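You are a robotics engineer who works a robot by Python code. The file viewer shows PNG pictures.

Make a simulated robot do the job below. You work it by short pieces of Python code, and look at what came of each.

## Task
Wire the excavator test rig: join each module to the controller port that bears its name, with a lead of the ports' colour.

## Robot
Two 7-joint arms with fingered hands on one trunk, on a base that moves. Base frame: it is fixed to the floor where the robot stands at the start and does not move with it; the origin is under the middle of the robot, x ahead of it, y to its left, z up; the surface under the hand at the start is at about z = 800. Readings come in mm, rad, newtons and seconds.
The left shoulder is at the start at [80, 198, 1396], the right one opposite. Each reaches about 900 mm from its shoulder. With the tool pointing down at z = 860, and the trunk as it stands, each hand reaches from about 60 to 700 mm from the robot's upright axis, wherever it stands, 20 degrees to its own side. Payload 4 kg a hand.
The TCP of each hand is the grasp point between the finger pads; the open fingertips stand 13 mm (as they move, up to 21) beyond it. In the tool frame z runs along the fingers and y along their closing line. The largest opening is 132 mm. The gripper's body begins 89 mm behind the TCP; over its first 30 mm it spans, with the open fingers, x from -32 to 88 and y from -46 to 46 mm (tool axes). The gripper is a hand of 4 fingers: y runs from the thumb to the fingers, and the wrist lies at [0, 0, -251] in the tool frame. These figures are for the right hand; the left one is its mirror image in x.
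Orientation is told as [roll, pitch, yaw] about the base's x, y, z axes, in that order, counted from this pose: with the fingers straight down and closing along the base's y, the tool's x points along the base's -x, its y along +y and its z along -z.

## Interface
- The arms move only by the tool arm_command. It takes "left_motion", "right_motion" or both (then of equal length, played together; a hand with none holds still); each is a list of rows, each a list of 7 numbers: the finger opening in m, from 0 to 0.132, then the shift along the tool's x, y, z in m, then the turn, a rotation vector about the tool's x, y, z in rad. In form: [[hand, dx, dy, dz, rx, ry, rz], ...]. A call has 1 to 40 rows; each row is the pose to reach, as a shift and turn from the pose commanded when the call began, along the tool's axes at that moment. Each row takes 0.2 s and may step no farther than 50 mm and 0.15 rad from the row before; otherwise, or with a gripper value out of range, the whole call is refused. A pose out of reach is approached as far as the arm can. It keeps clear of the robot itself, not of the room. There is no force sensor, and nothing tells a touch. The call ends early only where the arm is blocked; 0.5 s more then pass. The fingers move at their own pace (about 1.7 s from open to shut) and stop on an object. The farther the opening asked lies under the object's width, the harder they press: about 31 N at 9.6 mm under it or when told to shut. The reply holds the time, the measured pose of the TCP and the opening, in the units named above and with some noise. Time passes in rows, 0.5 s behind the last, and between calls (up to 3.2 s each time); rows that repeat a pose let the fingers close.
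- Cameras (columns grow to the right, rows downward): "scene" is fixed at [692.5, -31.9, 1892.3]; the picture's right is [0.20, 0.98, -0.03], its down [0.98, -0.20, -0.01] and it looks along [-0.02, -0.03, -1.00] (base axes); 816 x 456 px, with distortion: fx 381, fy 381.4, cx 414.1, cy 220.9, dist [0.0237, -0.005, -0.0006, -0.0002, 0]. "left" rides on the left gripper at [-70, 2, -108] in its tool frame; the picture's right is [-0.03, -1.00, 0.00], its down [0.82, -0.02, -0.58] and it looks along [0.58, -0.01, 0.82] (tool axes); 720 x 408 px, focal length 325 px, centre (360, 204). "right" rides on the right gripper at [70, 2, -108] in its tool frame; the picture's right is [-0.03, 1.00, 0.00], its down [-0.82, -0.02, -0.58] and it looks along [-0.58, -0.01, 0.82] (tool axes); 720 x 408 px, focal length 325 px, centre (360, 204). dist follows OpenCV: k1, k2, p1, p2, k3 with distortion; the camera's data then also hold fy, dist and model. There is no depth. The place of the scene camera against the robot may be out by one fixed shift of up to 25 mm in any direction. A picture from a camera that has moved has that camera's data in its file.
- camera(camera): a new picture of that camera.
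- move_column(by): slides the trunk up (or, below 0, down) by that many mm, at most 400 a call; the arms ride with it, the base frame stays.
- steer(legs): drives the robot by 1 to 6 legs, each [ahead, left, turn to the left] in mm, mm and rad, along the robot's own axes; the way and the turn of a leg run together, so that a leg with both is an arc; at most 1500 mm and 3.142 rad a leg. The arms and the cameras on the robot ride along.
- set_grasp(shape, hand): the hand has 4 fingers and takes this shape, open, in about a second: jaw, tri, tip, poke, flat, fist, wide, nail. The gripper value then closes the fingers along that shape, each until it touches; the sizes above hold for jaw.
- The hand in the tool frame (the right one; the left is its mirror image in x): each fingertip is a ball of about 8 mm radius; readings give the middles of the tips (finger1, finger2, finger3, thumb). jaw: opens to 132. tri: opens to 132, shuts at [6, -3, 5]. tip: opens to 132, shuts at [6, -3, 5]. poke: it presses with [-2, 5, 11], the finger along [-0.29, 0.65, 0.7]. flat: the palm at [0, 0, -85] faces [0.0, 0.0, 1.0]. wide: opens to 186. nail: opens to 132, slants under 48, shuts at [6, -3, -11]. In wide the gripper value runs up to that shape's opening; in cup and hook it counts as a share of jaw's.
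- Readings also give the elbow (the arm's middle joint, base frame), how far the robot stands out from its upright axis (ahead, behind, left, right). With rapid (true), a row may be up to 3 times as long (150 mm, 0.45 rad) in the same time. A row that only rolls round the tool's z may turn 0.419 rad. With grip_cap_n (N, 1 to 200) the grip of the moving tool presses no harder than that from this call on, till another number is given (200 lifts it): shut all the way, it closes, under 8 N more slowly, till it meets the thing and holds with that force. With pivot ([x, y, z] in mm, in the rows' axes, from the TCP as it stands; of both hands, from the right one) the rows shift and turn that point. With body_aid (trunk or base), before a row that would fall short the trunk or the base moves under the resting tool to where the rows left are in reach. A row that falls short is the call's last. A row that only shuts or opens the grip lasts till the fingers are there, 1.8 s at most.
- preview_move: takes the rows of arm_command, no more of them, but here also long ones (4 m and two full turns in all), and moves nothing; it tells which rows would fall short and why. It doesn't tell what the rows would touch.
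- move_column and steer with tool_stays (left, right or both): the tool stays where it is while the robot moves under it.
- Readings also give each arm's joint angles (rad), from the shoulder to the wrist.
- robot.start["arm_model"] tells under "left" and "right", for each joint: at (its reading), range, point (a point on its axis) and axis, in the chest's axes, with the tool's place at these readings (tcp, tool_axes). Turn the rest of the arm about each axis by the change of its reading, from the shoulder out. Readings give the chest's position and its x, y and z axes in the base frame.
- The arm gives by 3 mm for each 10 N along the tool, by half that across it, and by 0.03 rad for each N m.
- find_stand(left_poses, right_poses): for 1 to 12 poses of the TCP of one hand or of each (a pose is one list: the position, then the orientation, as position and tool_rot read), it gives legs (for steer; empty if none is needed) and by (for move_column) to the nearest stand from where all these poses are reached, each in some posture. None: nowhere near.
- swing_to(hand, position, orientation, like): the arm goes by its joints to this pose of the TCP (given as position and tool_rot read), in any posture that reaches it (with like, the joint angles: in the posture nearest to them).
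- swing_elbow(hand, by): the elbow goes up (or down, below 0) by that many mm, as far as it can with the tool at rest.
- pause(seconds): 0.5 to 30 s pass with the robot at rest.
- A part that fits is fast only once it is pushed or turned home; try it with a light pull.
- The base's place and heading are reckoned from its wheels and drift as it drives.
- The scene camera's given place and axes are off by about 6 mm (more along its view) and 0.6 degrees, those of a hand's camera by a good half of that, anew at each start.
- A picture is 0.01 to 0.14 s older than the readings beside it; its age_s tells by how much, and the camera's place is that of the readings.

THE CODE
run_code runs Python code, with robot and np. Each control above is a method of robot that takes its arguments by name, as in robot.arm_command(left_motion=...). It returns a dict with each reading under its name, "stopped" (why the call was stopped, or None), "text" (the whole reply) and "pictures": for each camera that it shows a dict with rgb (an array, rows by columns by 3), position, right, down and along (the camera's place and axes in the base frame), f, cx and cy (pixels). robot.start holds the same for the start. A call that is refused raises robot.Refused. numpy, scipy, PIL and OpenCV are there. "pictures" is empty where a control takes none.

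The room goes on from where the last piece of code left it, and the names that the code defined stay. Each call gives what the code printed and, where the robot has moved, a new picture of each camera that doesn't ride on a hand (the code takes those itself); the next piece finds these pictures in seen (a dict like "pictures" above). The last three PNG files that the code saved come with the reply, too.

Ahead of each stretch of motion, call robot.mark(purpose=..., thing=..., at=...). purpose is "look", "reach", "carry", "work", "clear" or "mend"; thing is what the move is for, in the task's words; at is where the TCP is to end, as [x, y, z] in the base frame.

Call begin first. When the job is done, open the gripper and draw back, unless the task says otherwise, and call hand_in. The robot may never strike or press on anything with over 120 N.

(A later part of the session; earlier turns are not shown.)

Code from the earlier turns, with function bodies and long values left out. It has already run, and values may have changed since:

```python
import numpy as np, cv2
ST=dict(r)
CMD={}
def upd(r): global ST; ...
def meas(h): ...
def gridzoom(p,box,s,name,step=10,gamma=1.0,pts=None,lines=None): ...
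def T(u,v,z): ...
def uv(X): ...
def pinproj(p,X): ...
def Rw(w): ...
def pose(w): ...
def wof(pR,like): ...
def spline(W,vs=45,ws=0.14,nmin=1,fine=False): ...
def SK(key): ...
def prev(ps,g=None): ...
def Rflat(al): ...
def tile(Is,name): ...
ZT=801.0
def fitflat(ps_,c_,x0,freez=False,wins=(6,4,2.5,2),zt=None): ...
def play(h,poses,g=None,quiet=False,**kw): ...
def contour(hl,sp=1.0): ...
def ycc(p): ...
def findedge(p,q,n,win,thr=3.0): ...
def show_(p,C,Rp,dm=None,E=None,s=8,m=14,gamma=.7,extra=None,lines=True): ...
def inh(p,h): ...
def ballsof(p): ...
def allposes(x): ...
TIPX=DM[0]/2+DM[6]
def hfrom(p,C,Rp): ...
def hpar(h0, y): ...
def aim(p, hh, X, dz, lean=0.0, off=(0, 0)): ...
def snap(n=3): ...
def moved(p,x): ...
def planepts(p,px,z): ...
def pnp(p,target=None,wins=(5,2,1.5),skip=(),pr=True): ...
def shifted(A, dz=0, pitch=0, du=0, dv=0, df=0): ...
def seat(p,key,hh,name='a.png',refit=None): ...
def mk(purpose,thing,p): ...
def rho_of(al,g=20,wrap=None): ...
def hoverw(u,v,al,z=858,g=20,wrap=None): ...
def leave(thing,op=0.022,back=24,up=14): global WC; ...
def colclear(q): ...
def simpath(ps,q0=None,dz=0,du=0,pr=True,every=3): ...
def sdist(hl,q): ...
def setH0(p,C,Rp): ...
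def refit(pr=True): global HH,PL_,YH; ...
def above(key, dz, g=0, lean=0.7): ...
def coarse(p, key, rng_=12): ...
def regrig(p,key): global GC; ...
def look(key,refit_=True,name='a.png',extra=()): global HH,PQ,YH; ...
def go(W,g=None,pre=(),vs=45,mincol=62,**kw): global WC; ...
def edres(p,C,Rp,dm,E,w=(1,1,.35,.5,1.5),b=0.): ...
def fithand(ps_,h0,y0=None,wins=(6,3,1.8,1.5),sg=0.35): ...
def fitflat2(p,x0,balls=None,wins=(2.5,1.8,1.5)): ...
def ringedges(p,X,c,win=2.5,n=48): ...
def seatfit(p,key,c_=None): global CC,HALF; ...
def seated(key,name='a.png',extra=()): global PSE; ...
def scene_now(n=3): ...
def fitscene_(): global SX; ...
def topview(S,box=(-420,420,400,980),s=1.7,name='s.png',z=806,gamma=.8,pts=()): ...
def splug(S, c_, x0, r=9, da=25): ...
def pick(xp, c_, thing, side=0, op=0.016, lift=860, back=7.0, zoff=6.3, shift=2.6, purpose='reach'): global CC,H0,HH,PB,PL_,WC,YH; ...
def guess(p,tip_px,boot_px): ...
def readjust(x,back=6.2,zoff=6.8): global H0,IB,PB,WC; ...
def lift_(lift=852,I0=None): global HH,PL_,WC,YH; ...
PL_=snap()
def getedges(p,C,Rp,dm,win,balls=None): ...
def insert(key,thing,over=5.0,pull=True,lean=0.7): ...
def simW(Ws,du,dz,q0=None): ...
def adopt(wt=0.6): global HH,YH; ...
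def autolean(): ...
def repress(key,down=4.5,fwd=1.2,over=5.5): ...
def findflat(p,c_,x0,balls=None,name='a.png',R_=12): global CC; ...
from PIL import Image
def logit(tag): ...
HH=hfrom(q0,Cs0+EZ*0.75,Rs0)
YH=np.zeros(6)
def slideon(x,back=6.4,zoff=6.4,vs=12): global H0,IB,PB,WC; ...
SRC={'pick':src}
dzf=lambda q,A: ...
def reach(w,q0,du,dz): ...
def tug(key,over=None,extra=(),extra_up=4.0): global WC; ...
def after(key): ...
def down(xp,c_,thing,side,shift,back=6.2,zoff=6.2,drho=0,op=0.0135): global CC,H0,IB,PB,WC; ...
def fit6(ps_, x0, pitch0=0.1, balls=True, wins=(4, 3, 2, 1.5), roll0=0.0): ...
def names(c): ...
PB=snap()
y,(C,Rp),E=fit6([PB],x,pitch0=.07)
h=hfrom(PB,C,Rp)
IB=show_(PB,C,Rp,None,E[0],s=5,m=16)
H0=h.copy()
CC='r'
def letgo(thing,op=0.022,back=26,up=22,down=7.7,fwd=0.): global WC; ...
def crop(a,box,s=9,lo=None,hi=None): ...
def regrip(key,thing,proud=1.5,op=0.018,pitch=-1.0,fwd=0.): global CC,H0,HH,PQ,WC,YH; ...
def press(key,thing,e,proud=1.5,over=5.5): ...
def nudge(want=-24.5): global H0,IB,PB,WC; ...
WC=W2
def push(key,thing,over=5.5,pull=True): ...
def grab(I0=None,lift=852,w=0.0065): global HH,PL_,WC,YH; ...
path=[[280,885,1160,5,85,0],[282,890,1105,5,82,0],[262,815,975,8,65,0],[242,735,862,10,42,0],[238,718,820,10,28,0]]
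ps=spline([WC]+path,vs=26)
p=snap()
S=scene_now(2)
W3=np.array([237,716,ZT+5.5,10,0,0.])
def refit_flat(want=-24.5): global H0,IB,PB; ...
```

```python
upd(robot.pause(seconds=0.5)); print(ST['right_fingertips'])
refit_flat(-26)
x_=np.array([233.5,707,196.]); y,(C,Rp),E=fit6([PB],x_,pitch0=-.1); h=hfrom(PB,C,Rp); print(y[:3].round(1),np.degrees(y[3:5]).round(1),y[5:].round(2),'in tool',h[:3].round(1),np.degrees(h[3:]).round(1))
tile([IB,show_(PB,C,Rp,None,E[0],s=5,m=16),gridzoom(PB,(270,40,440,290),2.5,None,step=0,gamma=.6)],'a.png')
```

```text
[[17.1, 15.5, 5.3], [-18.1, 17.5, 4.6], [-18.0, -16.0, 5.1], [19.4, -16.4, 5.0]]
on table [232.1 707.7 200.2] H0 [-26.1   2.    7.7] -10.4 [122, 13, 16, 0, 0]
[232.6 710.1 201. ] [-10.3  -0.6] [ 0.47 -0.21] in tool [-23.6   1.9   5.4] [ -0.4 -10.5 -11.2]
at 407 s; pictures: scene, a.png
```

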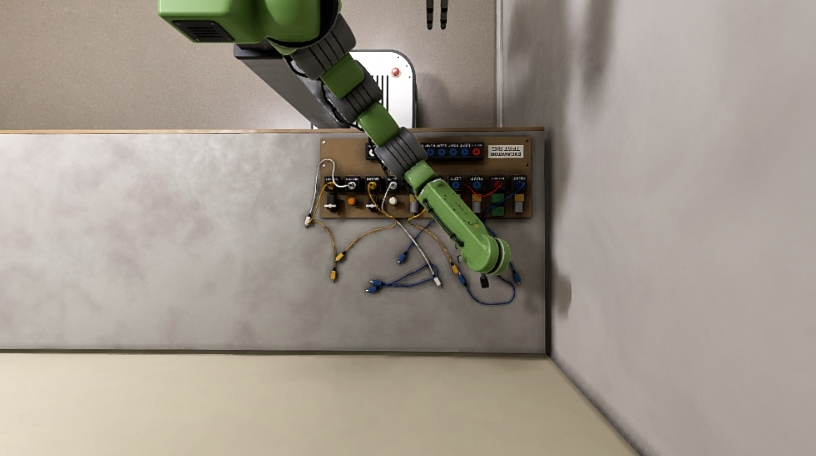

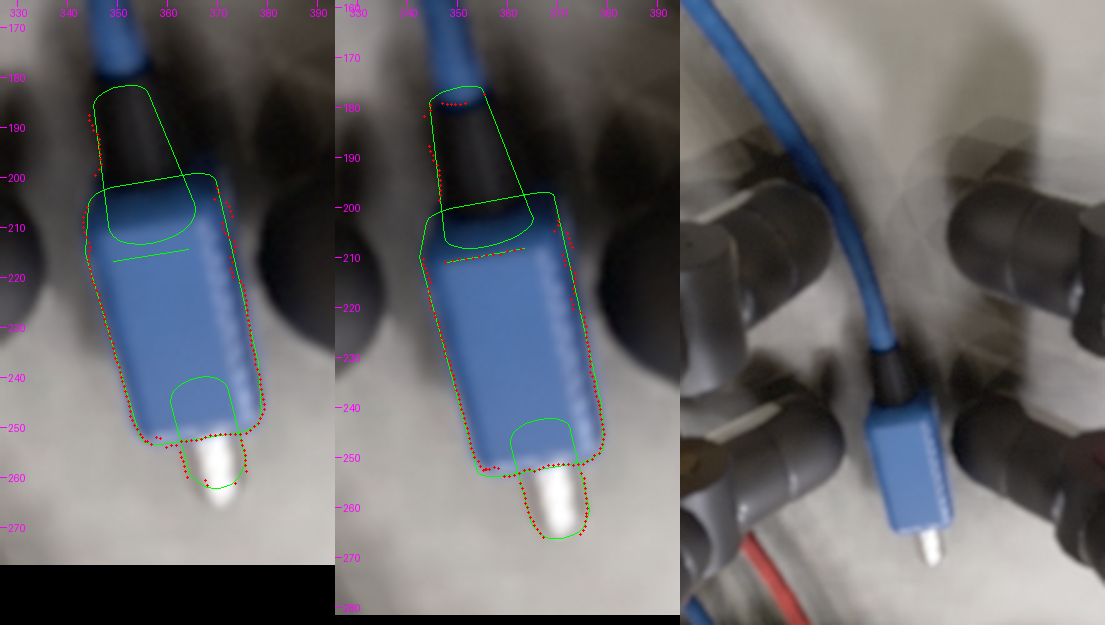

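```python
pT,RT=meas('right'); off=uv(pT-CMD['right'][0])[:2]
al=201.; a=Rflat(al)[:,0]; pin=uv(T(232.6,710.1,0)-5.0*a)[:2]-off
W3=np.r_[pin,ZT+5.0,10,0,al-190]; W0=WC.copy(); W0[2]=ZT+10.5; W1=W3.copy(); W1[2]=ZT+10.5
mk('reach','blue lead',pose(W3)[0]); play('right',[pose((W0*2+W1)/3),pose(W1),pose(W3)],0.016); WC=W3
PB=snap(); y,(C,Rp),E=fit6([PB],np.array([232.6,710.1,201]),pitch0=-.17); h=hfrom(PB,C,Rp); print(y[:3].round(1),np.degrees(y[3:5]).round(1),y[5:].round(2),'in tool',h[:3].round(1),np.degrees(h[3:]).round(1))
IB=show_(PB,C,Rp,None,E[0],s=5,m=16); assert -25.5<h[0]<-21 and abs(h[1])<3 and abs(h[5])<.12
H0=h.copy(); H0[3]=0; grab(IB,lift=850); print(HH[:3],np.degrees(HH[3:]))
```

```text
t 408.1 pinch [235.8 714.7 810. ] err [-0.3 -0.8  4. ] [-0.     0.002  0.006] q [0.869, 0.367, 0.667, 0.859, 2.213, 2.424, -2.159] zc 1217.3 p1 [ 15.8   4.7 -16.    5.1] p2 [ 15.5 -16.4]
[232.7 713.  212. ] [-4.9  0.7] [ 1.   -0.11] in tool [-20.7   2.4   6.6] [ -1.1  -4.9 -11.3]
Traceback (most recent call last):
  File "code174", line 6, in <module>
    IB=show_(PB,C,Rp,None,E[0],s=5,m=16); assert -25.5<h[0]<-21 and abs(h[1])<3 and abs(h[5])<.12
                                                 ^^^^^^^^^^^^^^^^^^^^^^^^^^^^^^^^^^^^^^^^^^^^^^^^
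AssertionError
at 408 s; pictures: scene
```

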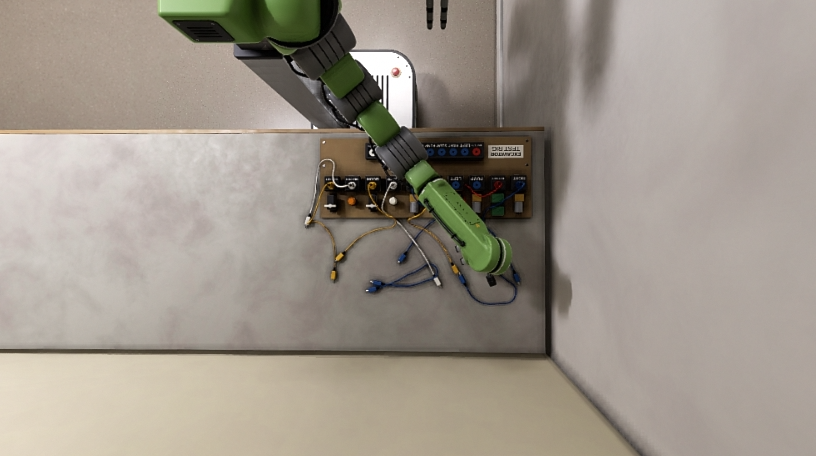

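```python
PB=snap(); y,(C,Rp),E=fit6([PB],y[:3],pitch0=-.1); h=hfrom(PB,C,Rp); print(y[:3].round(1),np.degrees(y[3:5]).round(1),y[5:].round(2),'in tool',h[:3].round(1),np.degrees(h[3:]).round(1))
IB=show_(PB,C,Rp,None,E[0],s=5,m=16); tile([IB,gridzoom(PB,(240,10,440,290),2.5,None,step=0,gamma=.6)],'a.png')
S=scene_now(2); topview(S,(100,450,650,950),2,'s.png')
```

```text
[232.6 712.8 212. ] [-4.9  0.3] [ 0.83 -0.09] in tool [-20.8   2.3   6.8] [ -0.8  -5.  -11.4]
at 408 s; pictures: a.png, s.png
```

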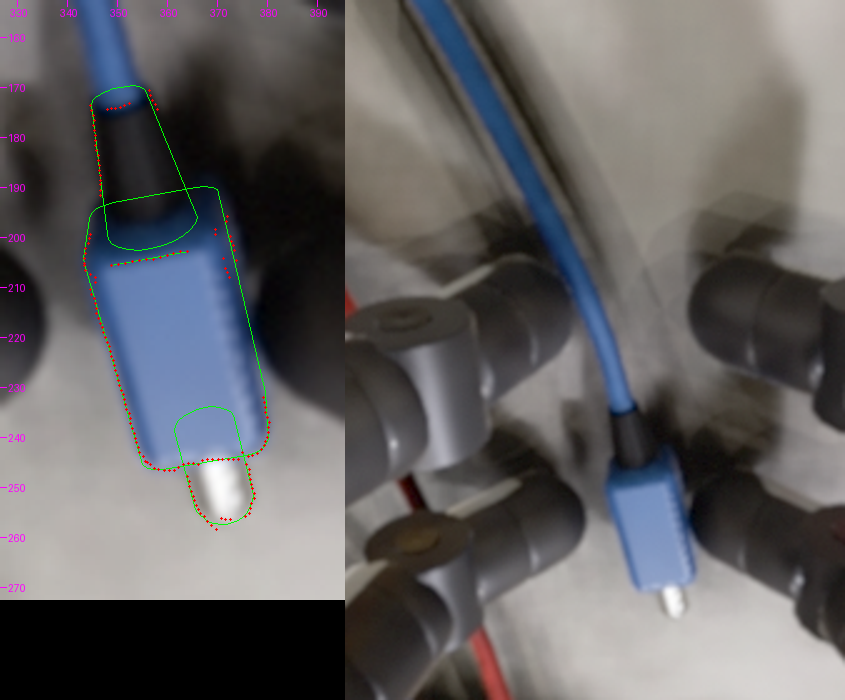

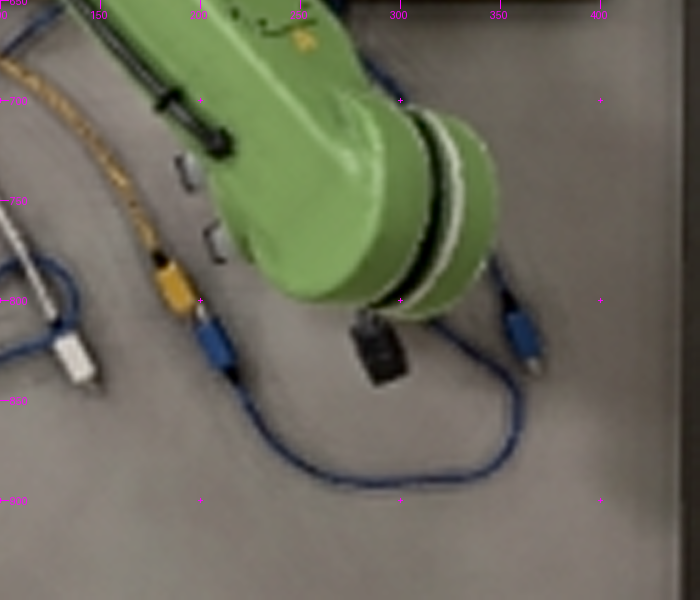

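```python
R=Rw(WC); d=uv(R[:,0])*2.8+uv(R[:,1])*1.5
W1=WC.copy(); W1[:2]+=d[:2]*.6; W1[2]=ZT+10.5; W2=WC.copy(); W2[:2]+=d[:2]; W2[2]=ZT+5.5
play('right',[pose(W1),pose(np.r_[W2[:2],ZT+10,W2[3:]]),pose(W2)]); WC=W2
PB=snap(); y,(C,Rp),E=fit6([PB],y[:3],pitch0=-.1); h=hfrom(PB,C,Rp); print(y[:3].round(1),np.degrees(y[3:5]).round(1),y[5:].round(2),'in tool',h[:3].round(1),np.degrees(h[3:]).round(1))
IB=show_(PB,C,Rp,None,E[0],s=5,m=16); IB.save('a.png'); assert -25.3<h[0]<-21.8 and abs(h[1])<3.5 
H0=h.copy(); H0[3]=0; H0[5]*=.3; H0[1]=0; grab(IB,lift=850); print(HH[:3],np.degrees(HH[3:]))
```

```text
t 408.9 pinch [234.3 718.  809.7] err [-1.4 -0.6  3.2] [-0.002  0.002  0.007] q [0.874, 0.377, 0.658, 0.853, 2.217, 2.419, -2.159] zc 1217.3 p1 [ 15.8   4.7 -16.    5.1] p2 [ 15.5 -16.4]
[232.5 715.9 209.7] [-1.4  3. ] [ 1.32 -0.39] in tool [-20.7   1.    6.4] [-3.  -1.3 -9.2]
Traceback (most recent call last):
  File "code176", line 5, in <module>
    IB=show_(PB,C,Rp,None,E[0],s=5,m=16); IB.save('a.png'); assert -25.3<h[0]<-21.8 and abs(h[1])<3.5
                                                                   ^^^^^^^^^^^^^^^^^^^^^^^^^^^^^^^^^^
AssertionError
at 409 s; pictures: scene, a.png
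```

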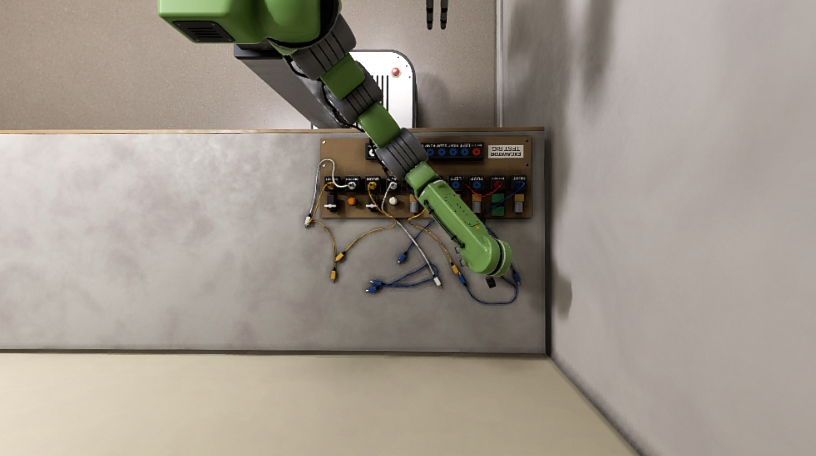

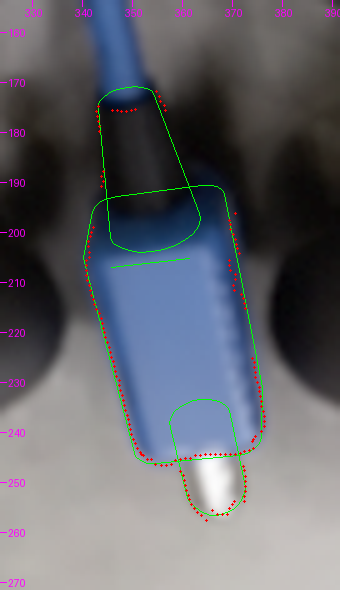

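```python
H0=h.copy(); H0[3]=0; H0[5]*=.3; H0[1]=0; H0[2]=6.6; H0[0]=-20.9; grab(IB,lift=850); print(HH[:3],np.degrees(HH[3:]))
```

```text
t 410.8 pinch [235.4 718.2 851.9] err [-0.3 -0.4  1.9] [-0.002 -0.     0.007] q [0.874, 0.374, 0.794, 0.789, 2.107, 2.562, -2.269] zc 1216.4 p1 [ 11.7   3.3 -11.    4.5] p2 [ 6.2 -6.3]
in hand [-0.26  0.27 -0.13] [ 0.2 -2.8  1.6] [62, 37, 27, 12, 6]
[-21.238   0.183   6.323] [ 0.272 -4.13  -1.164]
at 411 s; pictures: scene, a.png
```

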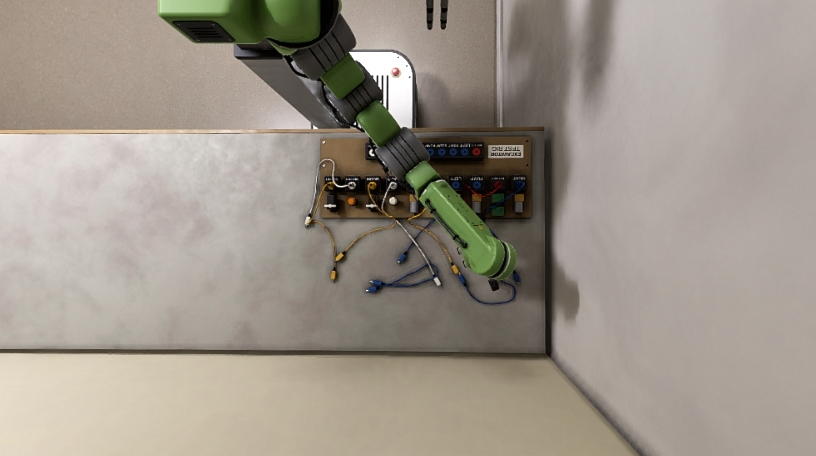

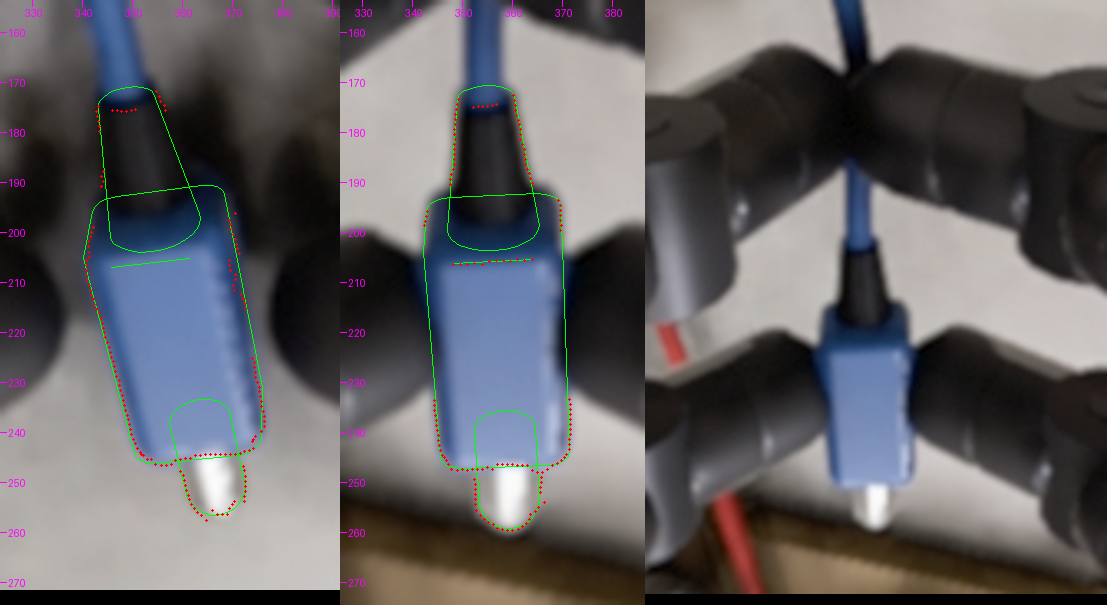

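```python
key=('m','LEFT')
p1=[[245,735,930,10,22,8],[256,765,1050,6,60,3],[258,775,1165,3,85,0]]
mk('carry','blue lead',pose(above(key,12,g=0,lean=5))[0]); go(p1,vs=30,mincol=55)
S=scene_now(1); topview(S,(0,450,550,1000),1.8,'s.png'); p=snap(1); Image.fromarray(p['rgb']).save('h.png')
```

```text
t 414.0 pinch [ 256.6  773.3 1166. ] err [-1.4 -1.8  1. ] [-0.004  0.003 -0.001] q [0.506, 0.136, 0.805, 1.574, 1.614, 1.581, -1.501] zc 1216.4 p1 [ 11.7   3.3 -10.9   4.7] p2 [ 6.2 -6.3]
at 415 s; pictures: scene, s.png, h.png
```

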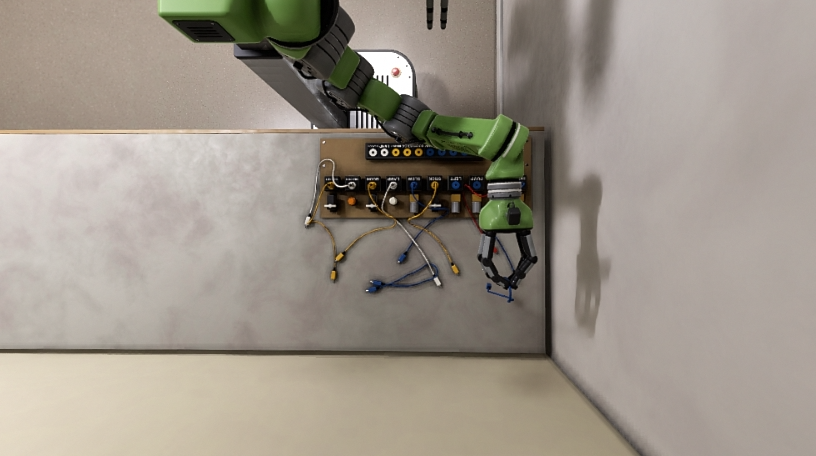

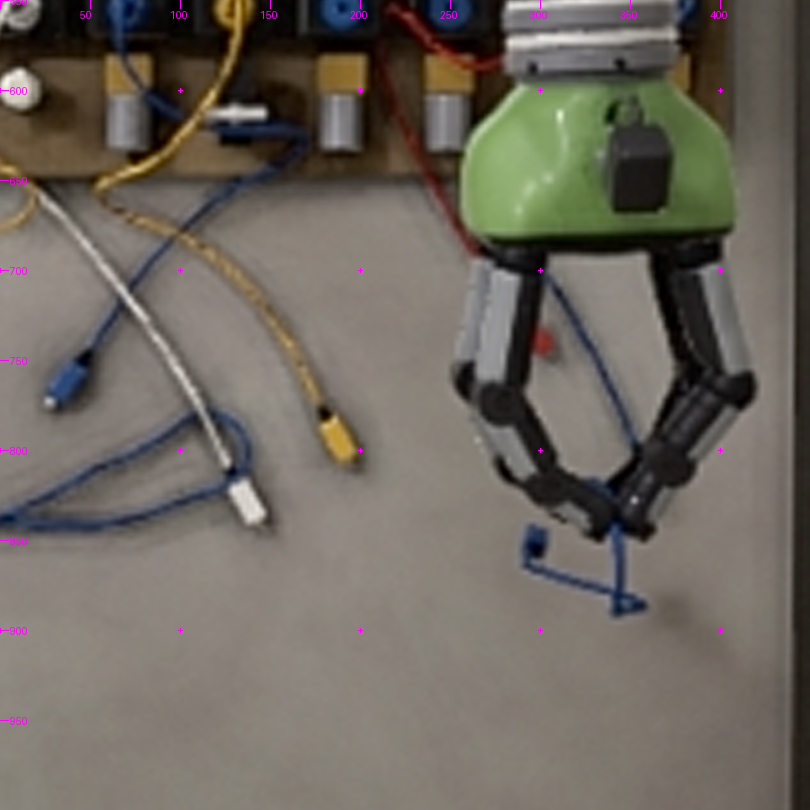

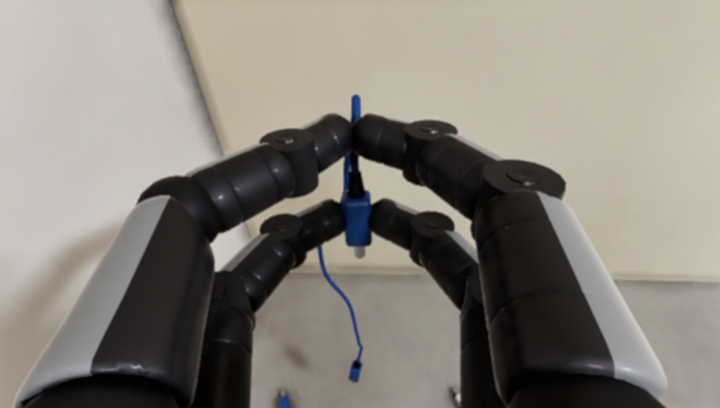

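```python
Wa=above(key,12,g=6,lean=5.0); print(Wa)
W1=np.array([246,772,1148,3,85,0.]); W2=np.array([234,728,1102,3,85,0.]); pre=spline([WC,W1,W2],vs=18); WC=W2
go([[212,652,1005,3,84,0],[190,576,915,5,Wa[4],0],Wa],pre=pre,vs=34,mincol=55)
regrig(snap(),key); look(key)
S=scene_now(4); topview(S,(-300,450,380,1030),1.6,'s.png')
```

```text
[189.279 557.422 868.065   6.     89.128   0.   ]
t 421.5 pinch [189.7 557.9 867.9] err [ 0.4  0.4 -0.1] [-0.     0.004  0.003] q [-0.105, -0.461, 0.407, 1.723, 0.967, 1.911, -0.709] zc 1216.4 p1 [ 11.7   3.3 -10.9   4.7] p2 [ 6.2 -6.3]
rig moved [-1. -2.] GC [ 1.847 -1.395 -0.003]
pnp d [-0.01 -0.01  1.63] rot [0.001 0.001 0.   ] {'mSLEW': (14, np.float64(0.03)), 'mLEFT': (48, np.float64(-0.09)), 'mRIGHT': (37, np.float64(-0.06))} med 0.07
refit [-0.3   0.25 -0.15] [-0.2 -2.6  1.8] tip moves [-0.04 -0.09  0.06]
tip-socket [ 1.59  1.27 13.5 ] axis [-1.4 -4.7]
at 422 s; pictures: scene, a.png, s.png
```

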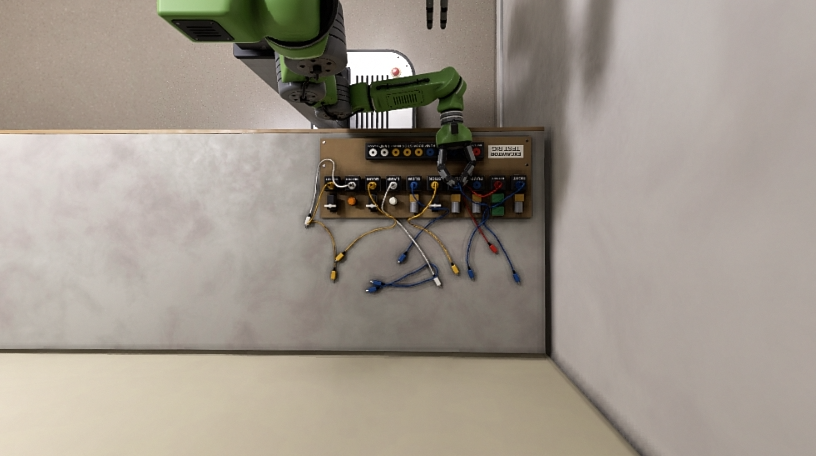

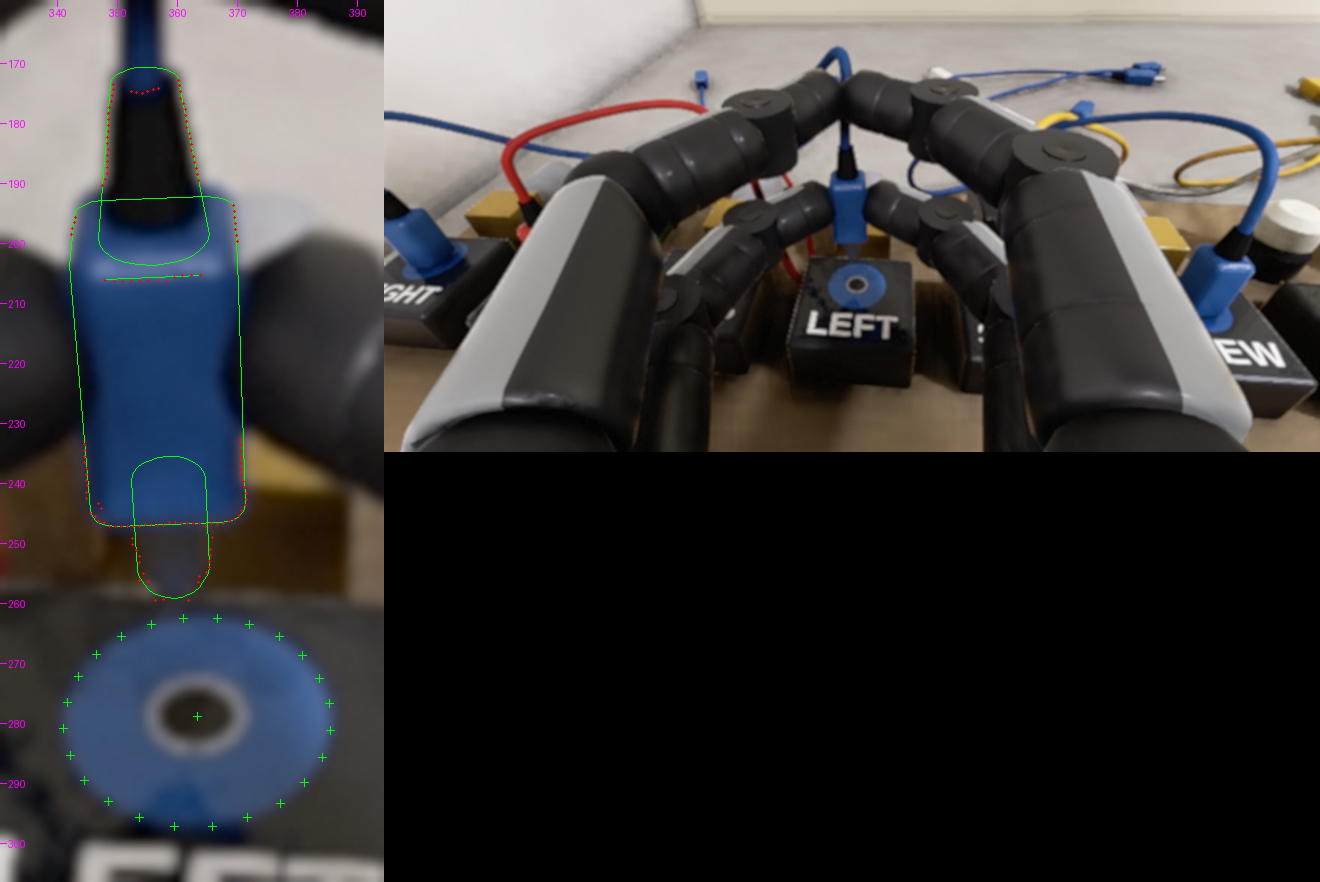

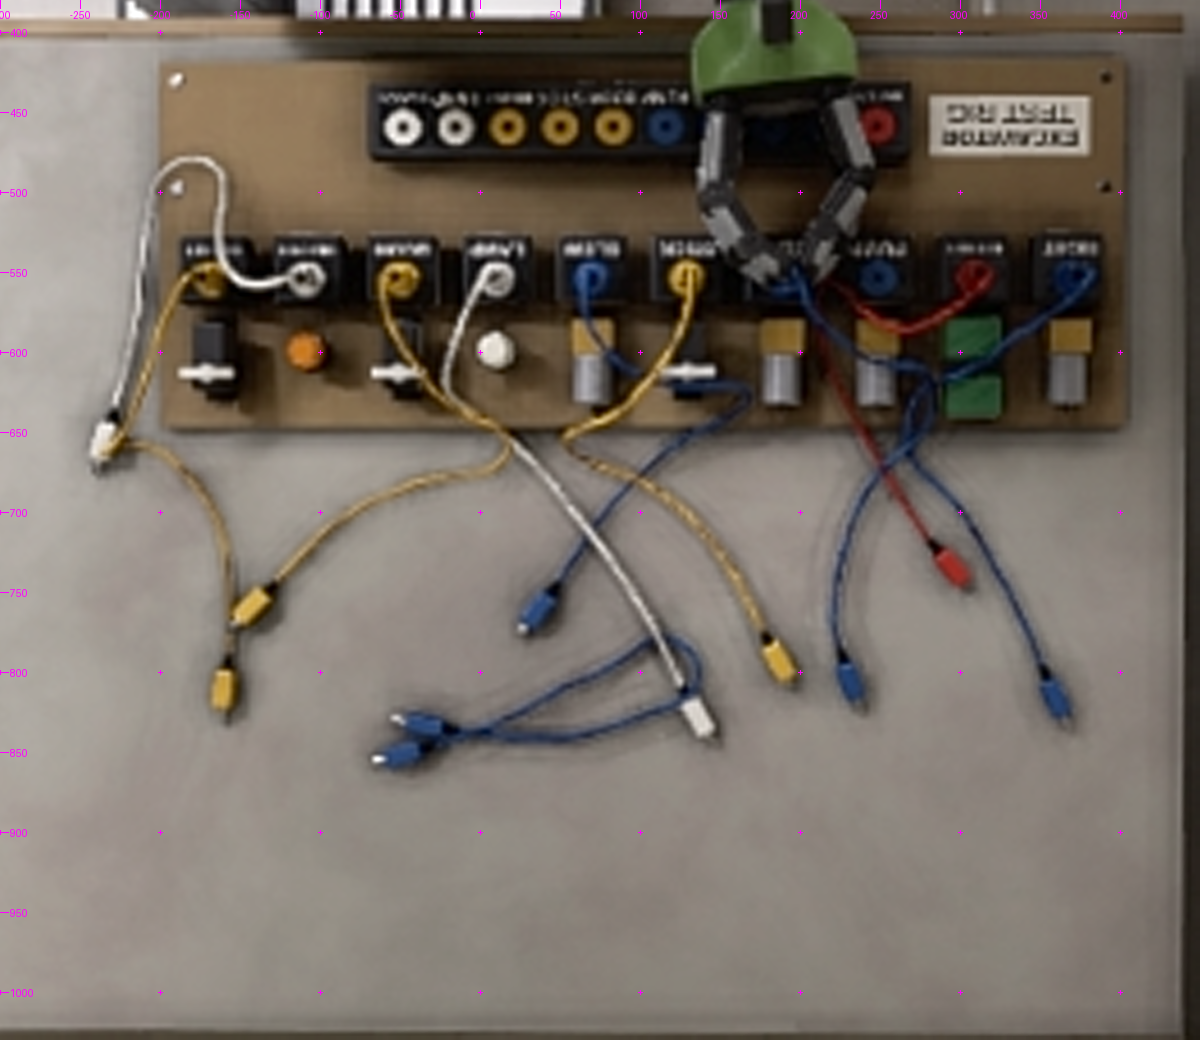

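```python
def push(key,thing,over=5.5,pull=True):
    e=look(key,False,None); C,Rp=inh(PQ,HH); I=show_(PQ,C,Rp,None,None,s=5,m=14,extra=pinproj(PQ,SK(key)),lines=False)
    if np.hypot(*e[:2])>2.0 or not 0.3<e[2]<5: I.save('a.png'); raise RuntimeError('look again')
    A=shifted(CMD['right'],0,0,-e[0],-e[1]); D=e[2]+9.2+over; tv=uv(Rp[:,0])[:2]*(TIPX-18-HH[0])*.8
    mk('work',thing,shifted(A,-D)[0])
    first=[shifted(A,-max(e[2]-1.5,0))] if np.hypot(*e[:2])>0.6 else []
    ps=first+[shifted(A,-D*t,pp,*(tv*np.clip((D*t-e[2]-2.5)/5,0,1))) for t,pp in ((.2,0),(.38,.1),(.52,.3),(.66,.6),(.8,.9),(.91,1.1),(1,1.2))]
    play('right',ps,0.002,grip_cap_n=200)
    e2,z,I2=seated(key,extra=[I])
    if z>0.7: raise RuntimeError('not home?')
    if pull: tug(key,over,[I,I2])
adopt(); insert(key,'blue plug in LEFT module',over=6.0,lean=5.0)
```

```text
t 422.3 pinch [186.4 556.1 858. ] err [-0.9 -0.3  0.9] [ 0.003  0.009 -0.003] q [-0.11, -0.457, 0.389, 1.702, 0.963, 1.916, -0.67] zc 1216.4 p1 [ 11.7   3.3 -10.9   4.7] p2 [ 6.2 -6.3]
pnp d [1.09 1.07 0.54] rot [ 0.001  0.001 -0.002] {'mSLEW': (25, np.float64(0.0)), 'mLEFT': (40, np.float64(-0.13)), 'mPUMP': (17, np.float64(-0.03)), 'mRIGHT': (27, np.float64(-0.01))} med 0.09
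tip-socket [-0.32  0.61  2.49] axis [-0.8 -4.6]
t 424.2 pinch [187.  553.8 846.5] err [-0.5 -0.6  7. ] [0.004 0.017 0.003] q [-0.117, -0.447, 0.377, 1.677, 0.974, 1.925, -0.644] zc 1216.6 p1 [ 11.7   3.3 -10.3   3.7] p2 [ 4.2 -5.8]
hand: tip if no slip [-0.12 -2.43 -9.62]  boot -0.11 front 1.55 rings 5
t 425.2 pinch [187.5 554.6 848.1] err [ 0.2  0.4 -0.4] [ 0.002  0.004 -0.004] q [-0.119, -0.454, 0.387, 1.691, 0.981, 1.932, -0.668] zc 1215.8 p1 [ 10.9   5.4 -11.1   5.1] p2 [ 4.2 -8. ]
hand: tip if no slip [ 0.09 -2.4  -7.97]  boot 1.58 front 2.60 rings 4
push gave 5.6, pull gives -1.9
at 425 s; pictures: scene, a.png
```

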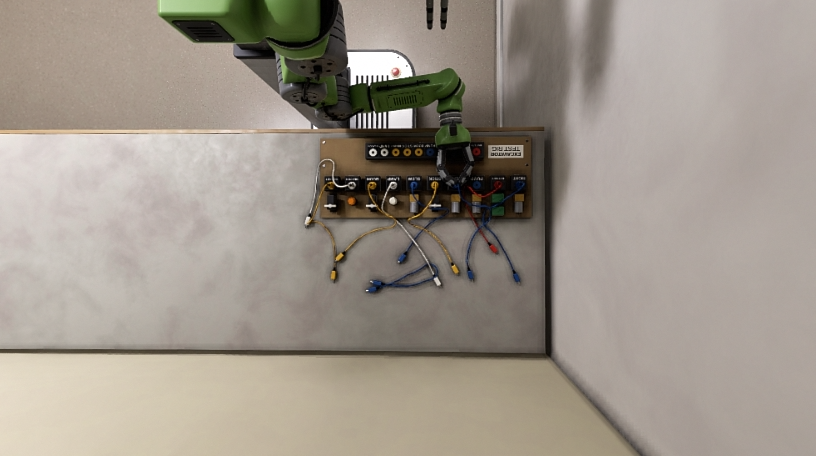

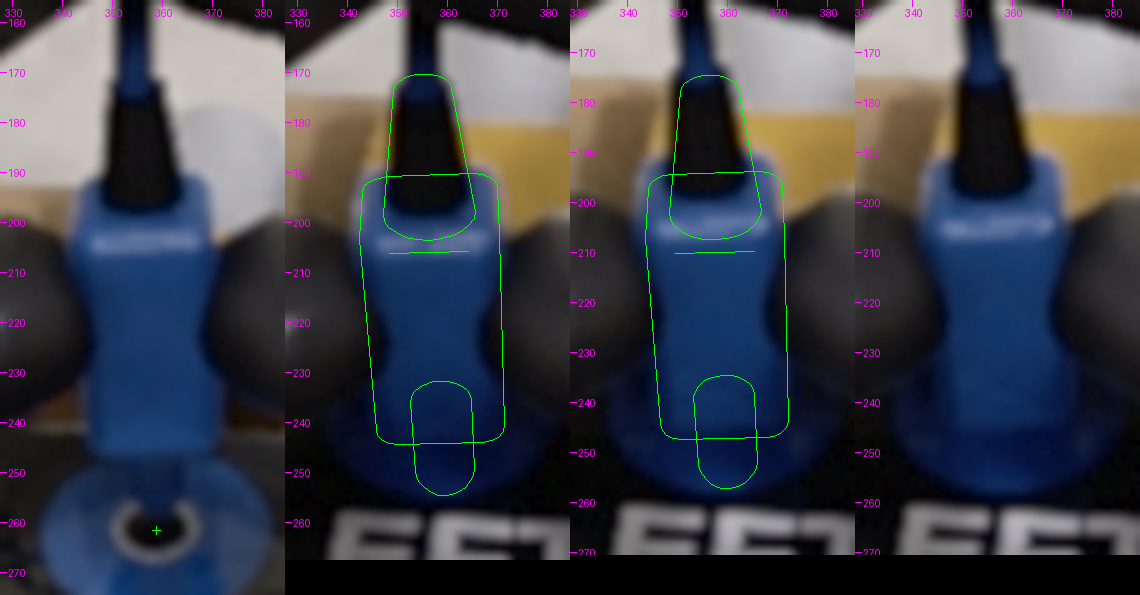

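```python
letgo('blue plug in LEFT module',fwd=0,down=9); I=after(key); I.save('b.png')
xd=splug(S,'b',np.array([-47,852,-75.]),r=5,da=15); xB=splug(S,'b',np.array([-36,832,-100.]),r=5,da=15); print(xd,xB)
a=Rflat(xd[2])[:,0]; Wh=hoverw(*xd,z=846,g=10,wrap=False); Wh[:2]+=uv(a)[:2]*22; r=Wh[5]
path=[[183,572,948,2,84,r*.03],[120,700,965,0,58,r*.28],[20,820,925,5,22,r*.68],Wh]
ps=spline([WC]+path); q_,bad,cc,le=simpath(ps,pr=False); print(len(ps),bad,cc,q_.round(2))
z_=seatfit(snap(4),key)[3]; assert z_<1.1 and not bad
mk('reach','blue lead',pose(Wh)[0]); go(path,0.016,mincol=55)
PH=snap(); xc=findflat(PH,'b',xd,R_=6,balls=ballsof(PH)); gridzoom(PH,(230,0,470,220),4.2,'h.png',step=20,gamma=.7)
```

```text
t 428.3 pinch [184.  527.6 864.1] err [-0.6 -0.8 -0.6] [-0.004  0.005 -0.001] q [-0.22, -0.473, 0.433, 1.73, 0.908, 2.091, -0.812] zc 1215.4 p1 [ 18.9   4.5 -19.4   5.1] p2 [ 19.5 -20.2]
free plug: boot 0.06 front 1.85
[-49. 851. -75.] [ -35.  832. -105.]
36 0 68.54877944222028 [1.47 0.51 0.39 1.15 1.87 2.83 1.71]
t 436.5 pinch [-64.7 854.6 848.6] err [-1.2 -0.3  2.5] [ 0.001 -0.003  0.   ] q [1.475, 0.531, 0.311, 1.225, 1.829, 2.876, 1.665] zc 1221.1 p1 [ 16.9   5.3 -15.7   4.9] p2 [ 16.3 -16.2]
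plug [-48.5 852.1 -74. ] edges [114, 7, 17, 3, 6] res 0.83 POOR
at 436 s; pictures: scene, b.png, a.png, h.png
```

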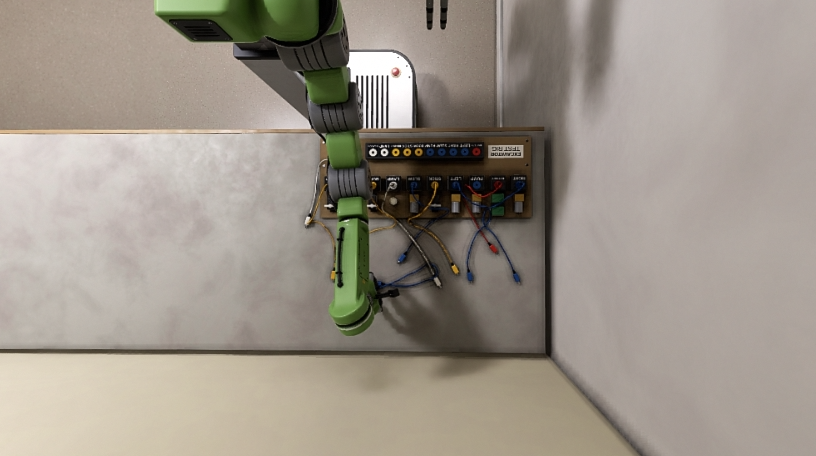

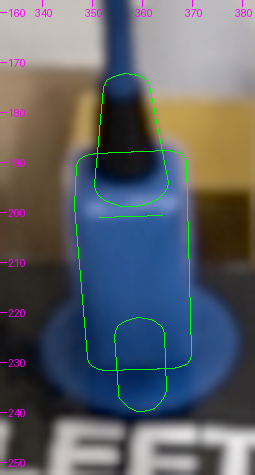

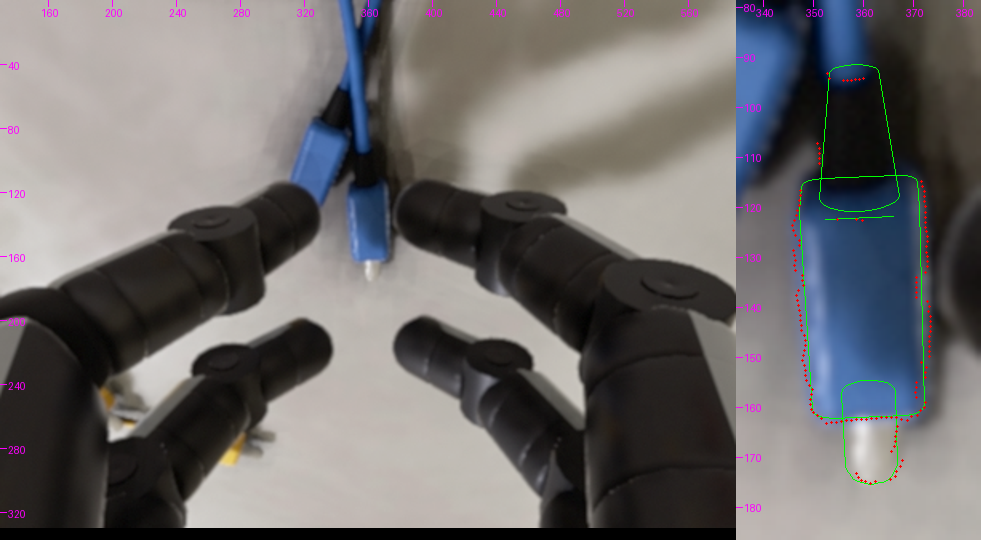

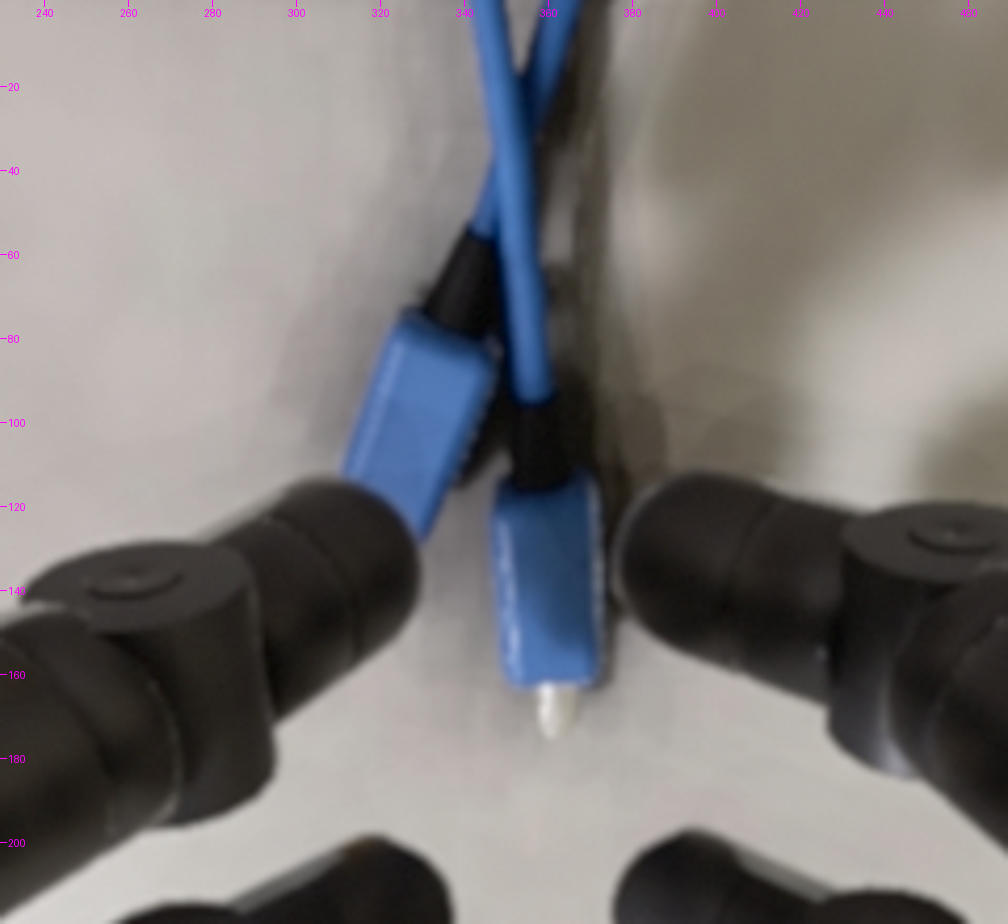

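```python
a=Rflat(xc[2])[:,0]
pT,RT=meas('right'); CMD['right']=(np.r_[pT[:2],CMD['right'][0][2]],RT); WC=wof(CMD['right'],WC)
rho=rho_of(xc[2],WC[3],False); yv=uv(Rw(np.r_[0,0,0,WC[3],0,rho])[:,1])[:2]
pin=uv(T(xc[0],xc[1],0)+(3.5+36.5)*a)[:2]; o=[WC[3],0,rho]
W2=np.r_[pin+.5*yv,ZT+16,o]; W25=np.r_[pin+1.8*yv,ZT+10,o]; W3=np.r_[pin+2*yv,ZT+4.5,o]
ps=spline([WC,np.r_[pin,ZT+24,o],W2],vs=12)+[pose(W25),pose(W3)]; assert prev(ps)
mk('mend','blue lead',ps[-1][0]); play('right',ps,0.016,grip_cap_n=12); WC=W3
PB=snap(); I0=gridzoom(PB,(260,30,450,200),3.3,None,step=0,gamma=.65); I0.save('a.png')
```

```text
t 438.2 pinch [-86.5 865.5 809.4] err [-0.1  0.5  4. ] [-0.006  0.003  0.002] q [1.52, 0.616, 0.089, 1.269, 2.098, 2.581, 1.866] zc 1222.0 p1 [ 16.9   5.3 -15.7   4.9] p2 [ 16.3 -16.2]
at 438 s; pictures: scene, a.png
```

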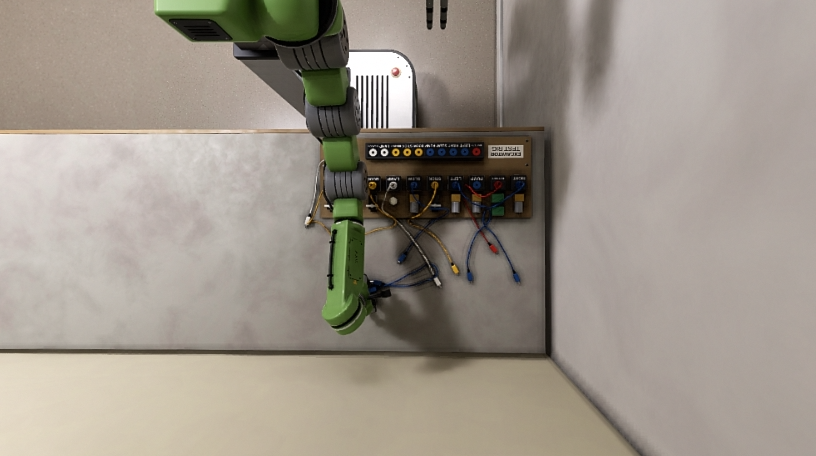

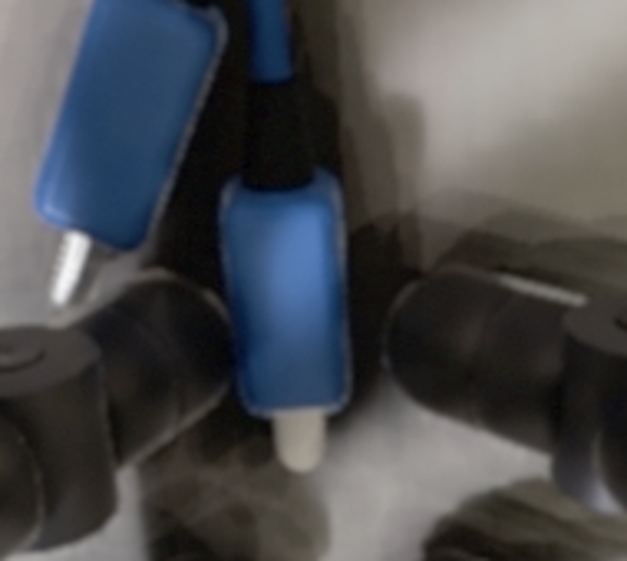

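```python
A=CMD['right']; play('right',[A,A],0.002,grip_cap_n=8)
f=np.array(ST['right_fingertips']); assert f[0,1]-f[3,1]>20
def Wsec(u,v,al,z): 
    a=uv(Rflat(al)[:,0]); return np.r_[u+41*a[0],v+41*a[1],z,10,0,rho_of(al,10,False)]
go([Wsec(-47,862,-69,ZT+13),Wsec(-37,890,-53,ZT+14),Wsec(-22,913,-38,ZT+6.5)],vs=14,grip_cap_n=12)
Wh=hoverw(-20,910,-38,z=842,g=10,wrap=False); Wu=WC.copy(); Wu[2]=ZT+22
play('right',[CMD['right']],0.021,grip_cap_n=200); go([Wu,Wh],0.021,vs=16)
PH=snap(); xp=findflat(PH,'b',np.array([-20,910,-42.]),R_=14)
S=scene_now(2); topview(S,(-200,300,680,1000),2,'s.png')
```

```text
t 439.1 pinch [-85.8 865.5 810. ] err [0.5 0.5 4.6] [-0.008  0.004  0.002] q [1.52, 0.616, 0.089, 1.271, 2.1, 2.581, 1.866] zc 1221.9 p1 [ 6.7  6.1 -8.   5.6] p2 [ 12.5 -14. ]
t 441.4 pinch [-47.9 945.6 809.1] err [-0.6  0.4  1.7] [-0.008  0.003  0.007] q [1.471, 0.981, -0.075, 0.829, 2.405, 2.149, 1.593] zc 1220.7 p1 [ 5.8  4.3 -5.7  3.7] p2 [ 11.4 -12.1]
t 442.6 pinch [-48.1 945.6 809.1] err [-0.8  0.4  1.7] [-0.008  0.004  0.008] q [1.473, 0.981, -0.075, 0.831, 2.405, 2.149, 1.593] zc 1220.7 p1 [ 17.1   4.8 -16.8   5.3] p2 [ 18.3 -18.4]
t 444.3 pinch [-16.2 903.7 844.3] err [-0.6 -0.8  2.3] [-0.01   0.001 -0.001] q [1.408, 0.757, 0.12, 1.08, 2.131, 2.543, 1.377] zc 1220.7 p1 [ 17.6   5.4 -18.6   4.8] p2 [ 18.3 -18.4]
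plug [-21.8 911.  -41.5] edges [105, 17, 22, 0, 6] res 0.46 OK
at 444 s; pictures: scene, a.png, s.png
```

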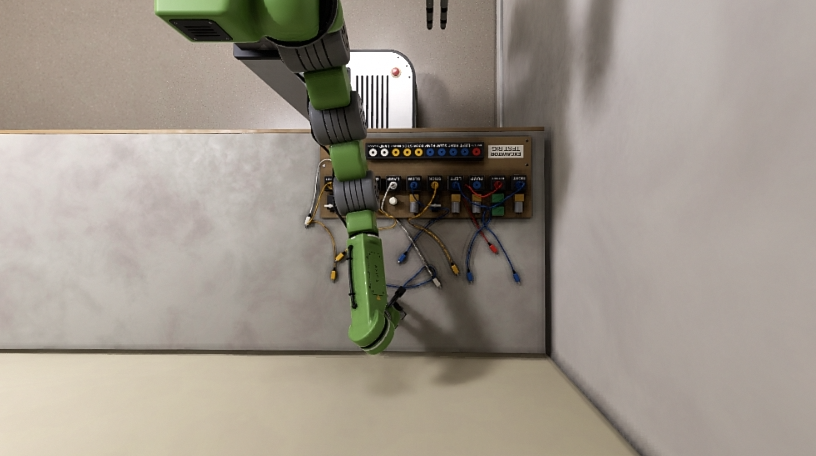

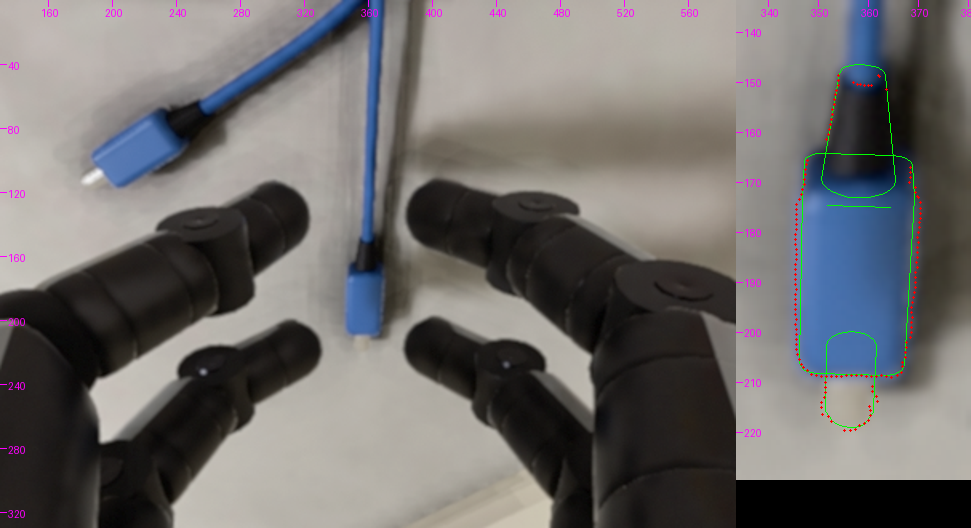

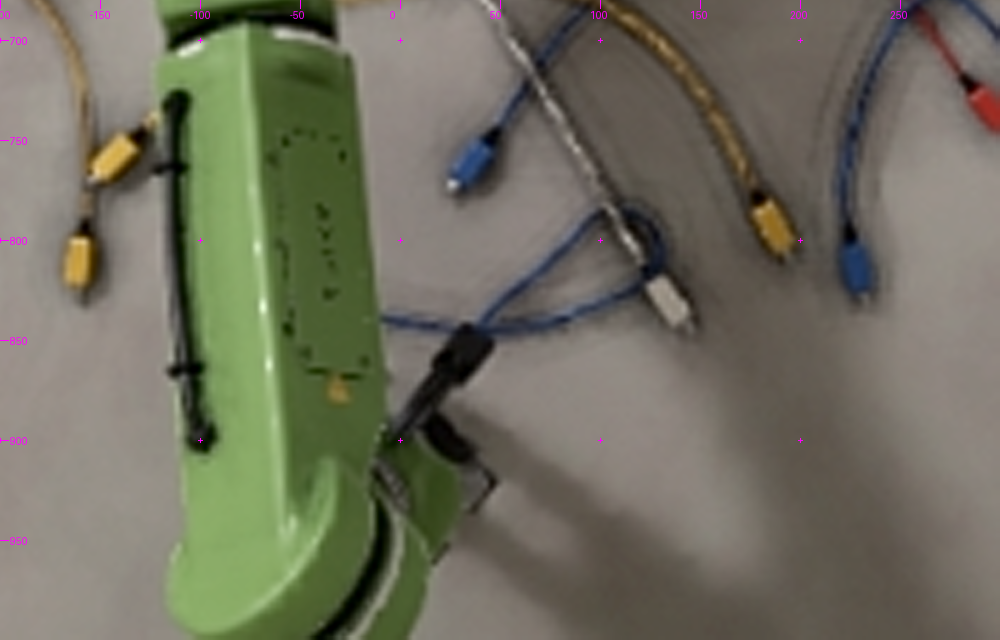

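```python
SRC['pick']=SRC['pick'].replace("-25.6<H0[0]<-21.8","-25.3<H0[0]<-20.8").replace("W3=np.r_[pin[:2]+away[:2]*shift,ZT+zoff,","W3=np.r_[pin[:2]+away[:2]*shift,ZT+zoff-max(pT[2]-CMD['right'][0][2],0),"); exec(SRC['pick'])
pick(xp,'b','blue lead',side=0,back=4.8,zoff=6.2,lift=845)
```

```text
t 445.7 pinch [-17.5 907.6 808.2] err [1.1 0.2 3.3] [0.004 0.001 0.006] q [1.41, 0.799, 0.019, 1.033, 2.262, 2.353, 1.581] zc 1220.9 p1 [ 13.4   5.1 -14.4   4.5] p2 [ 13.5 -14. ]
on table [-19.3 909.6 -41.2] H0 [-21.5   0.    7.7] -0.6 zfit 6.7
t 447.6 pinch [-17.3 908.1 846.2] err [1.3 0.8 1.3] [0.006 0.003 0.006] q [1.408, 0.794, 0.101, 1.045, 2.129, 2.532, 1.45] zc 1221.9 p1 [ 10.3   3.8 -10.3   4.6] p2 [ 6.5 -7.5]
in hand [-0.64 -0.13 -0.37] [-0.3  1.9  1. ] [52, 32, 20, 0, 6]
at 448 s; pictures: scene, a.png
```

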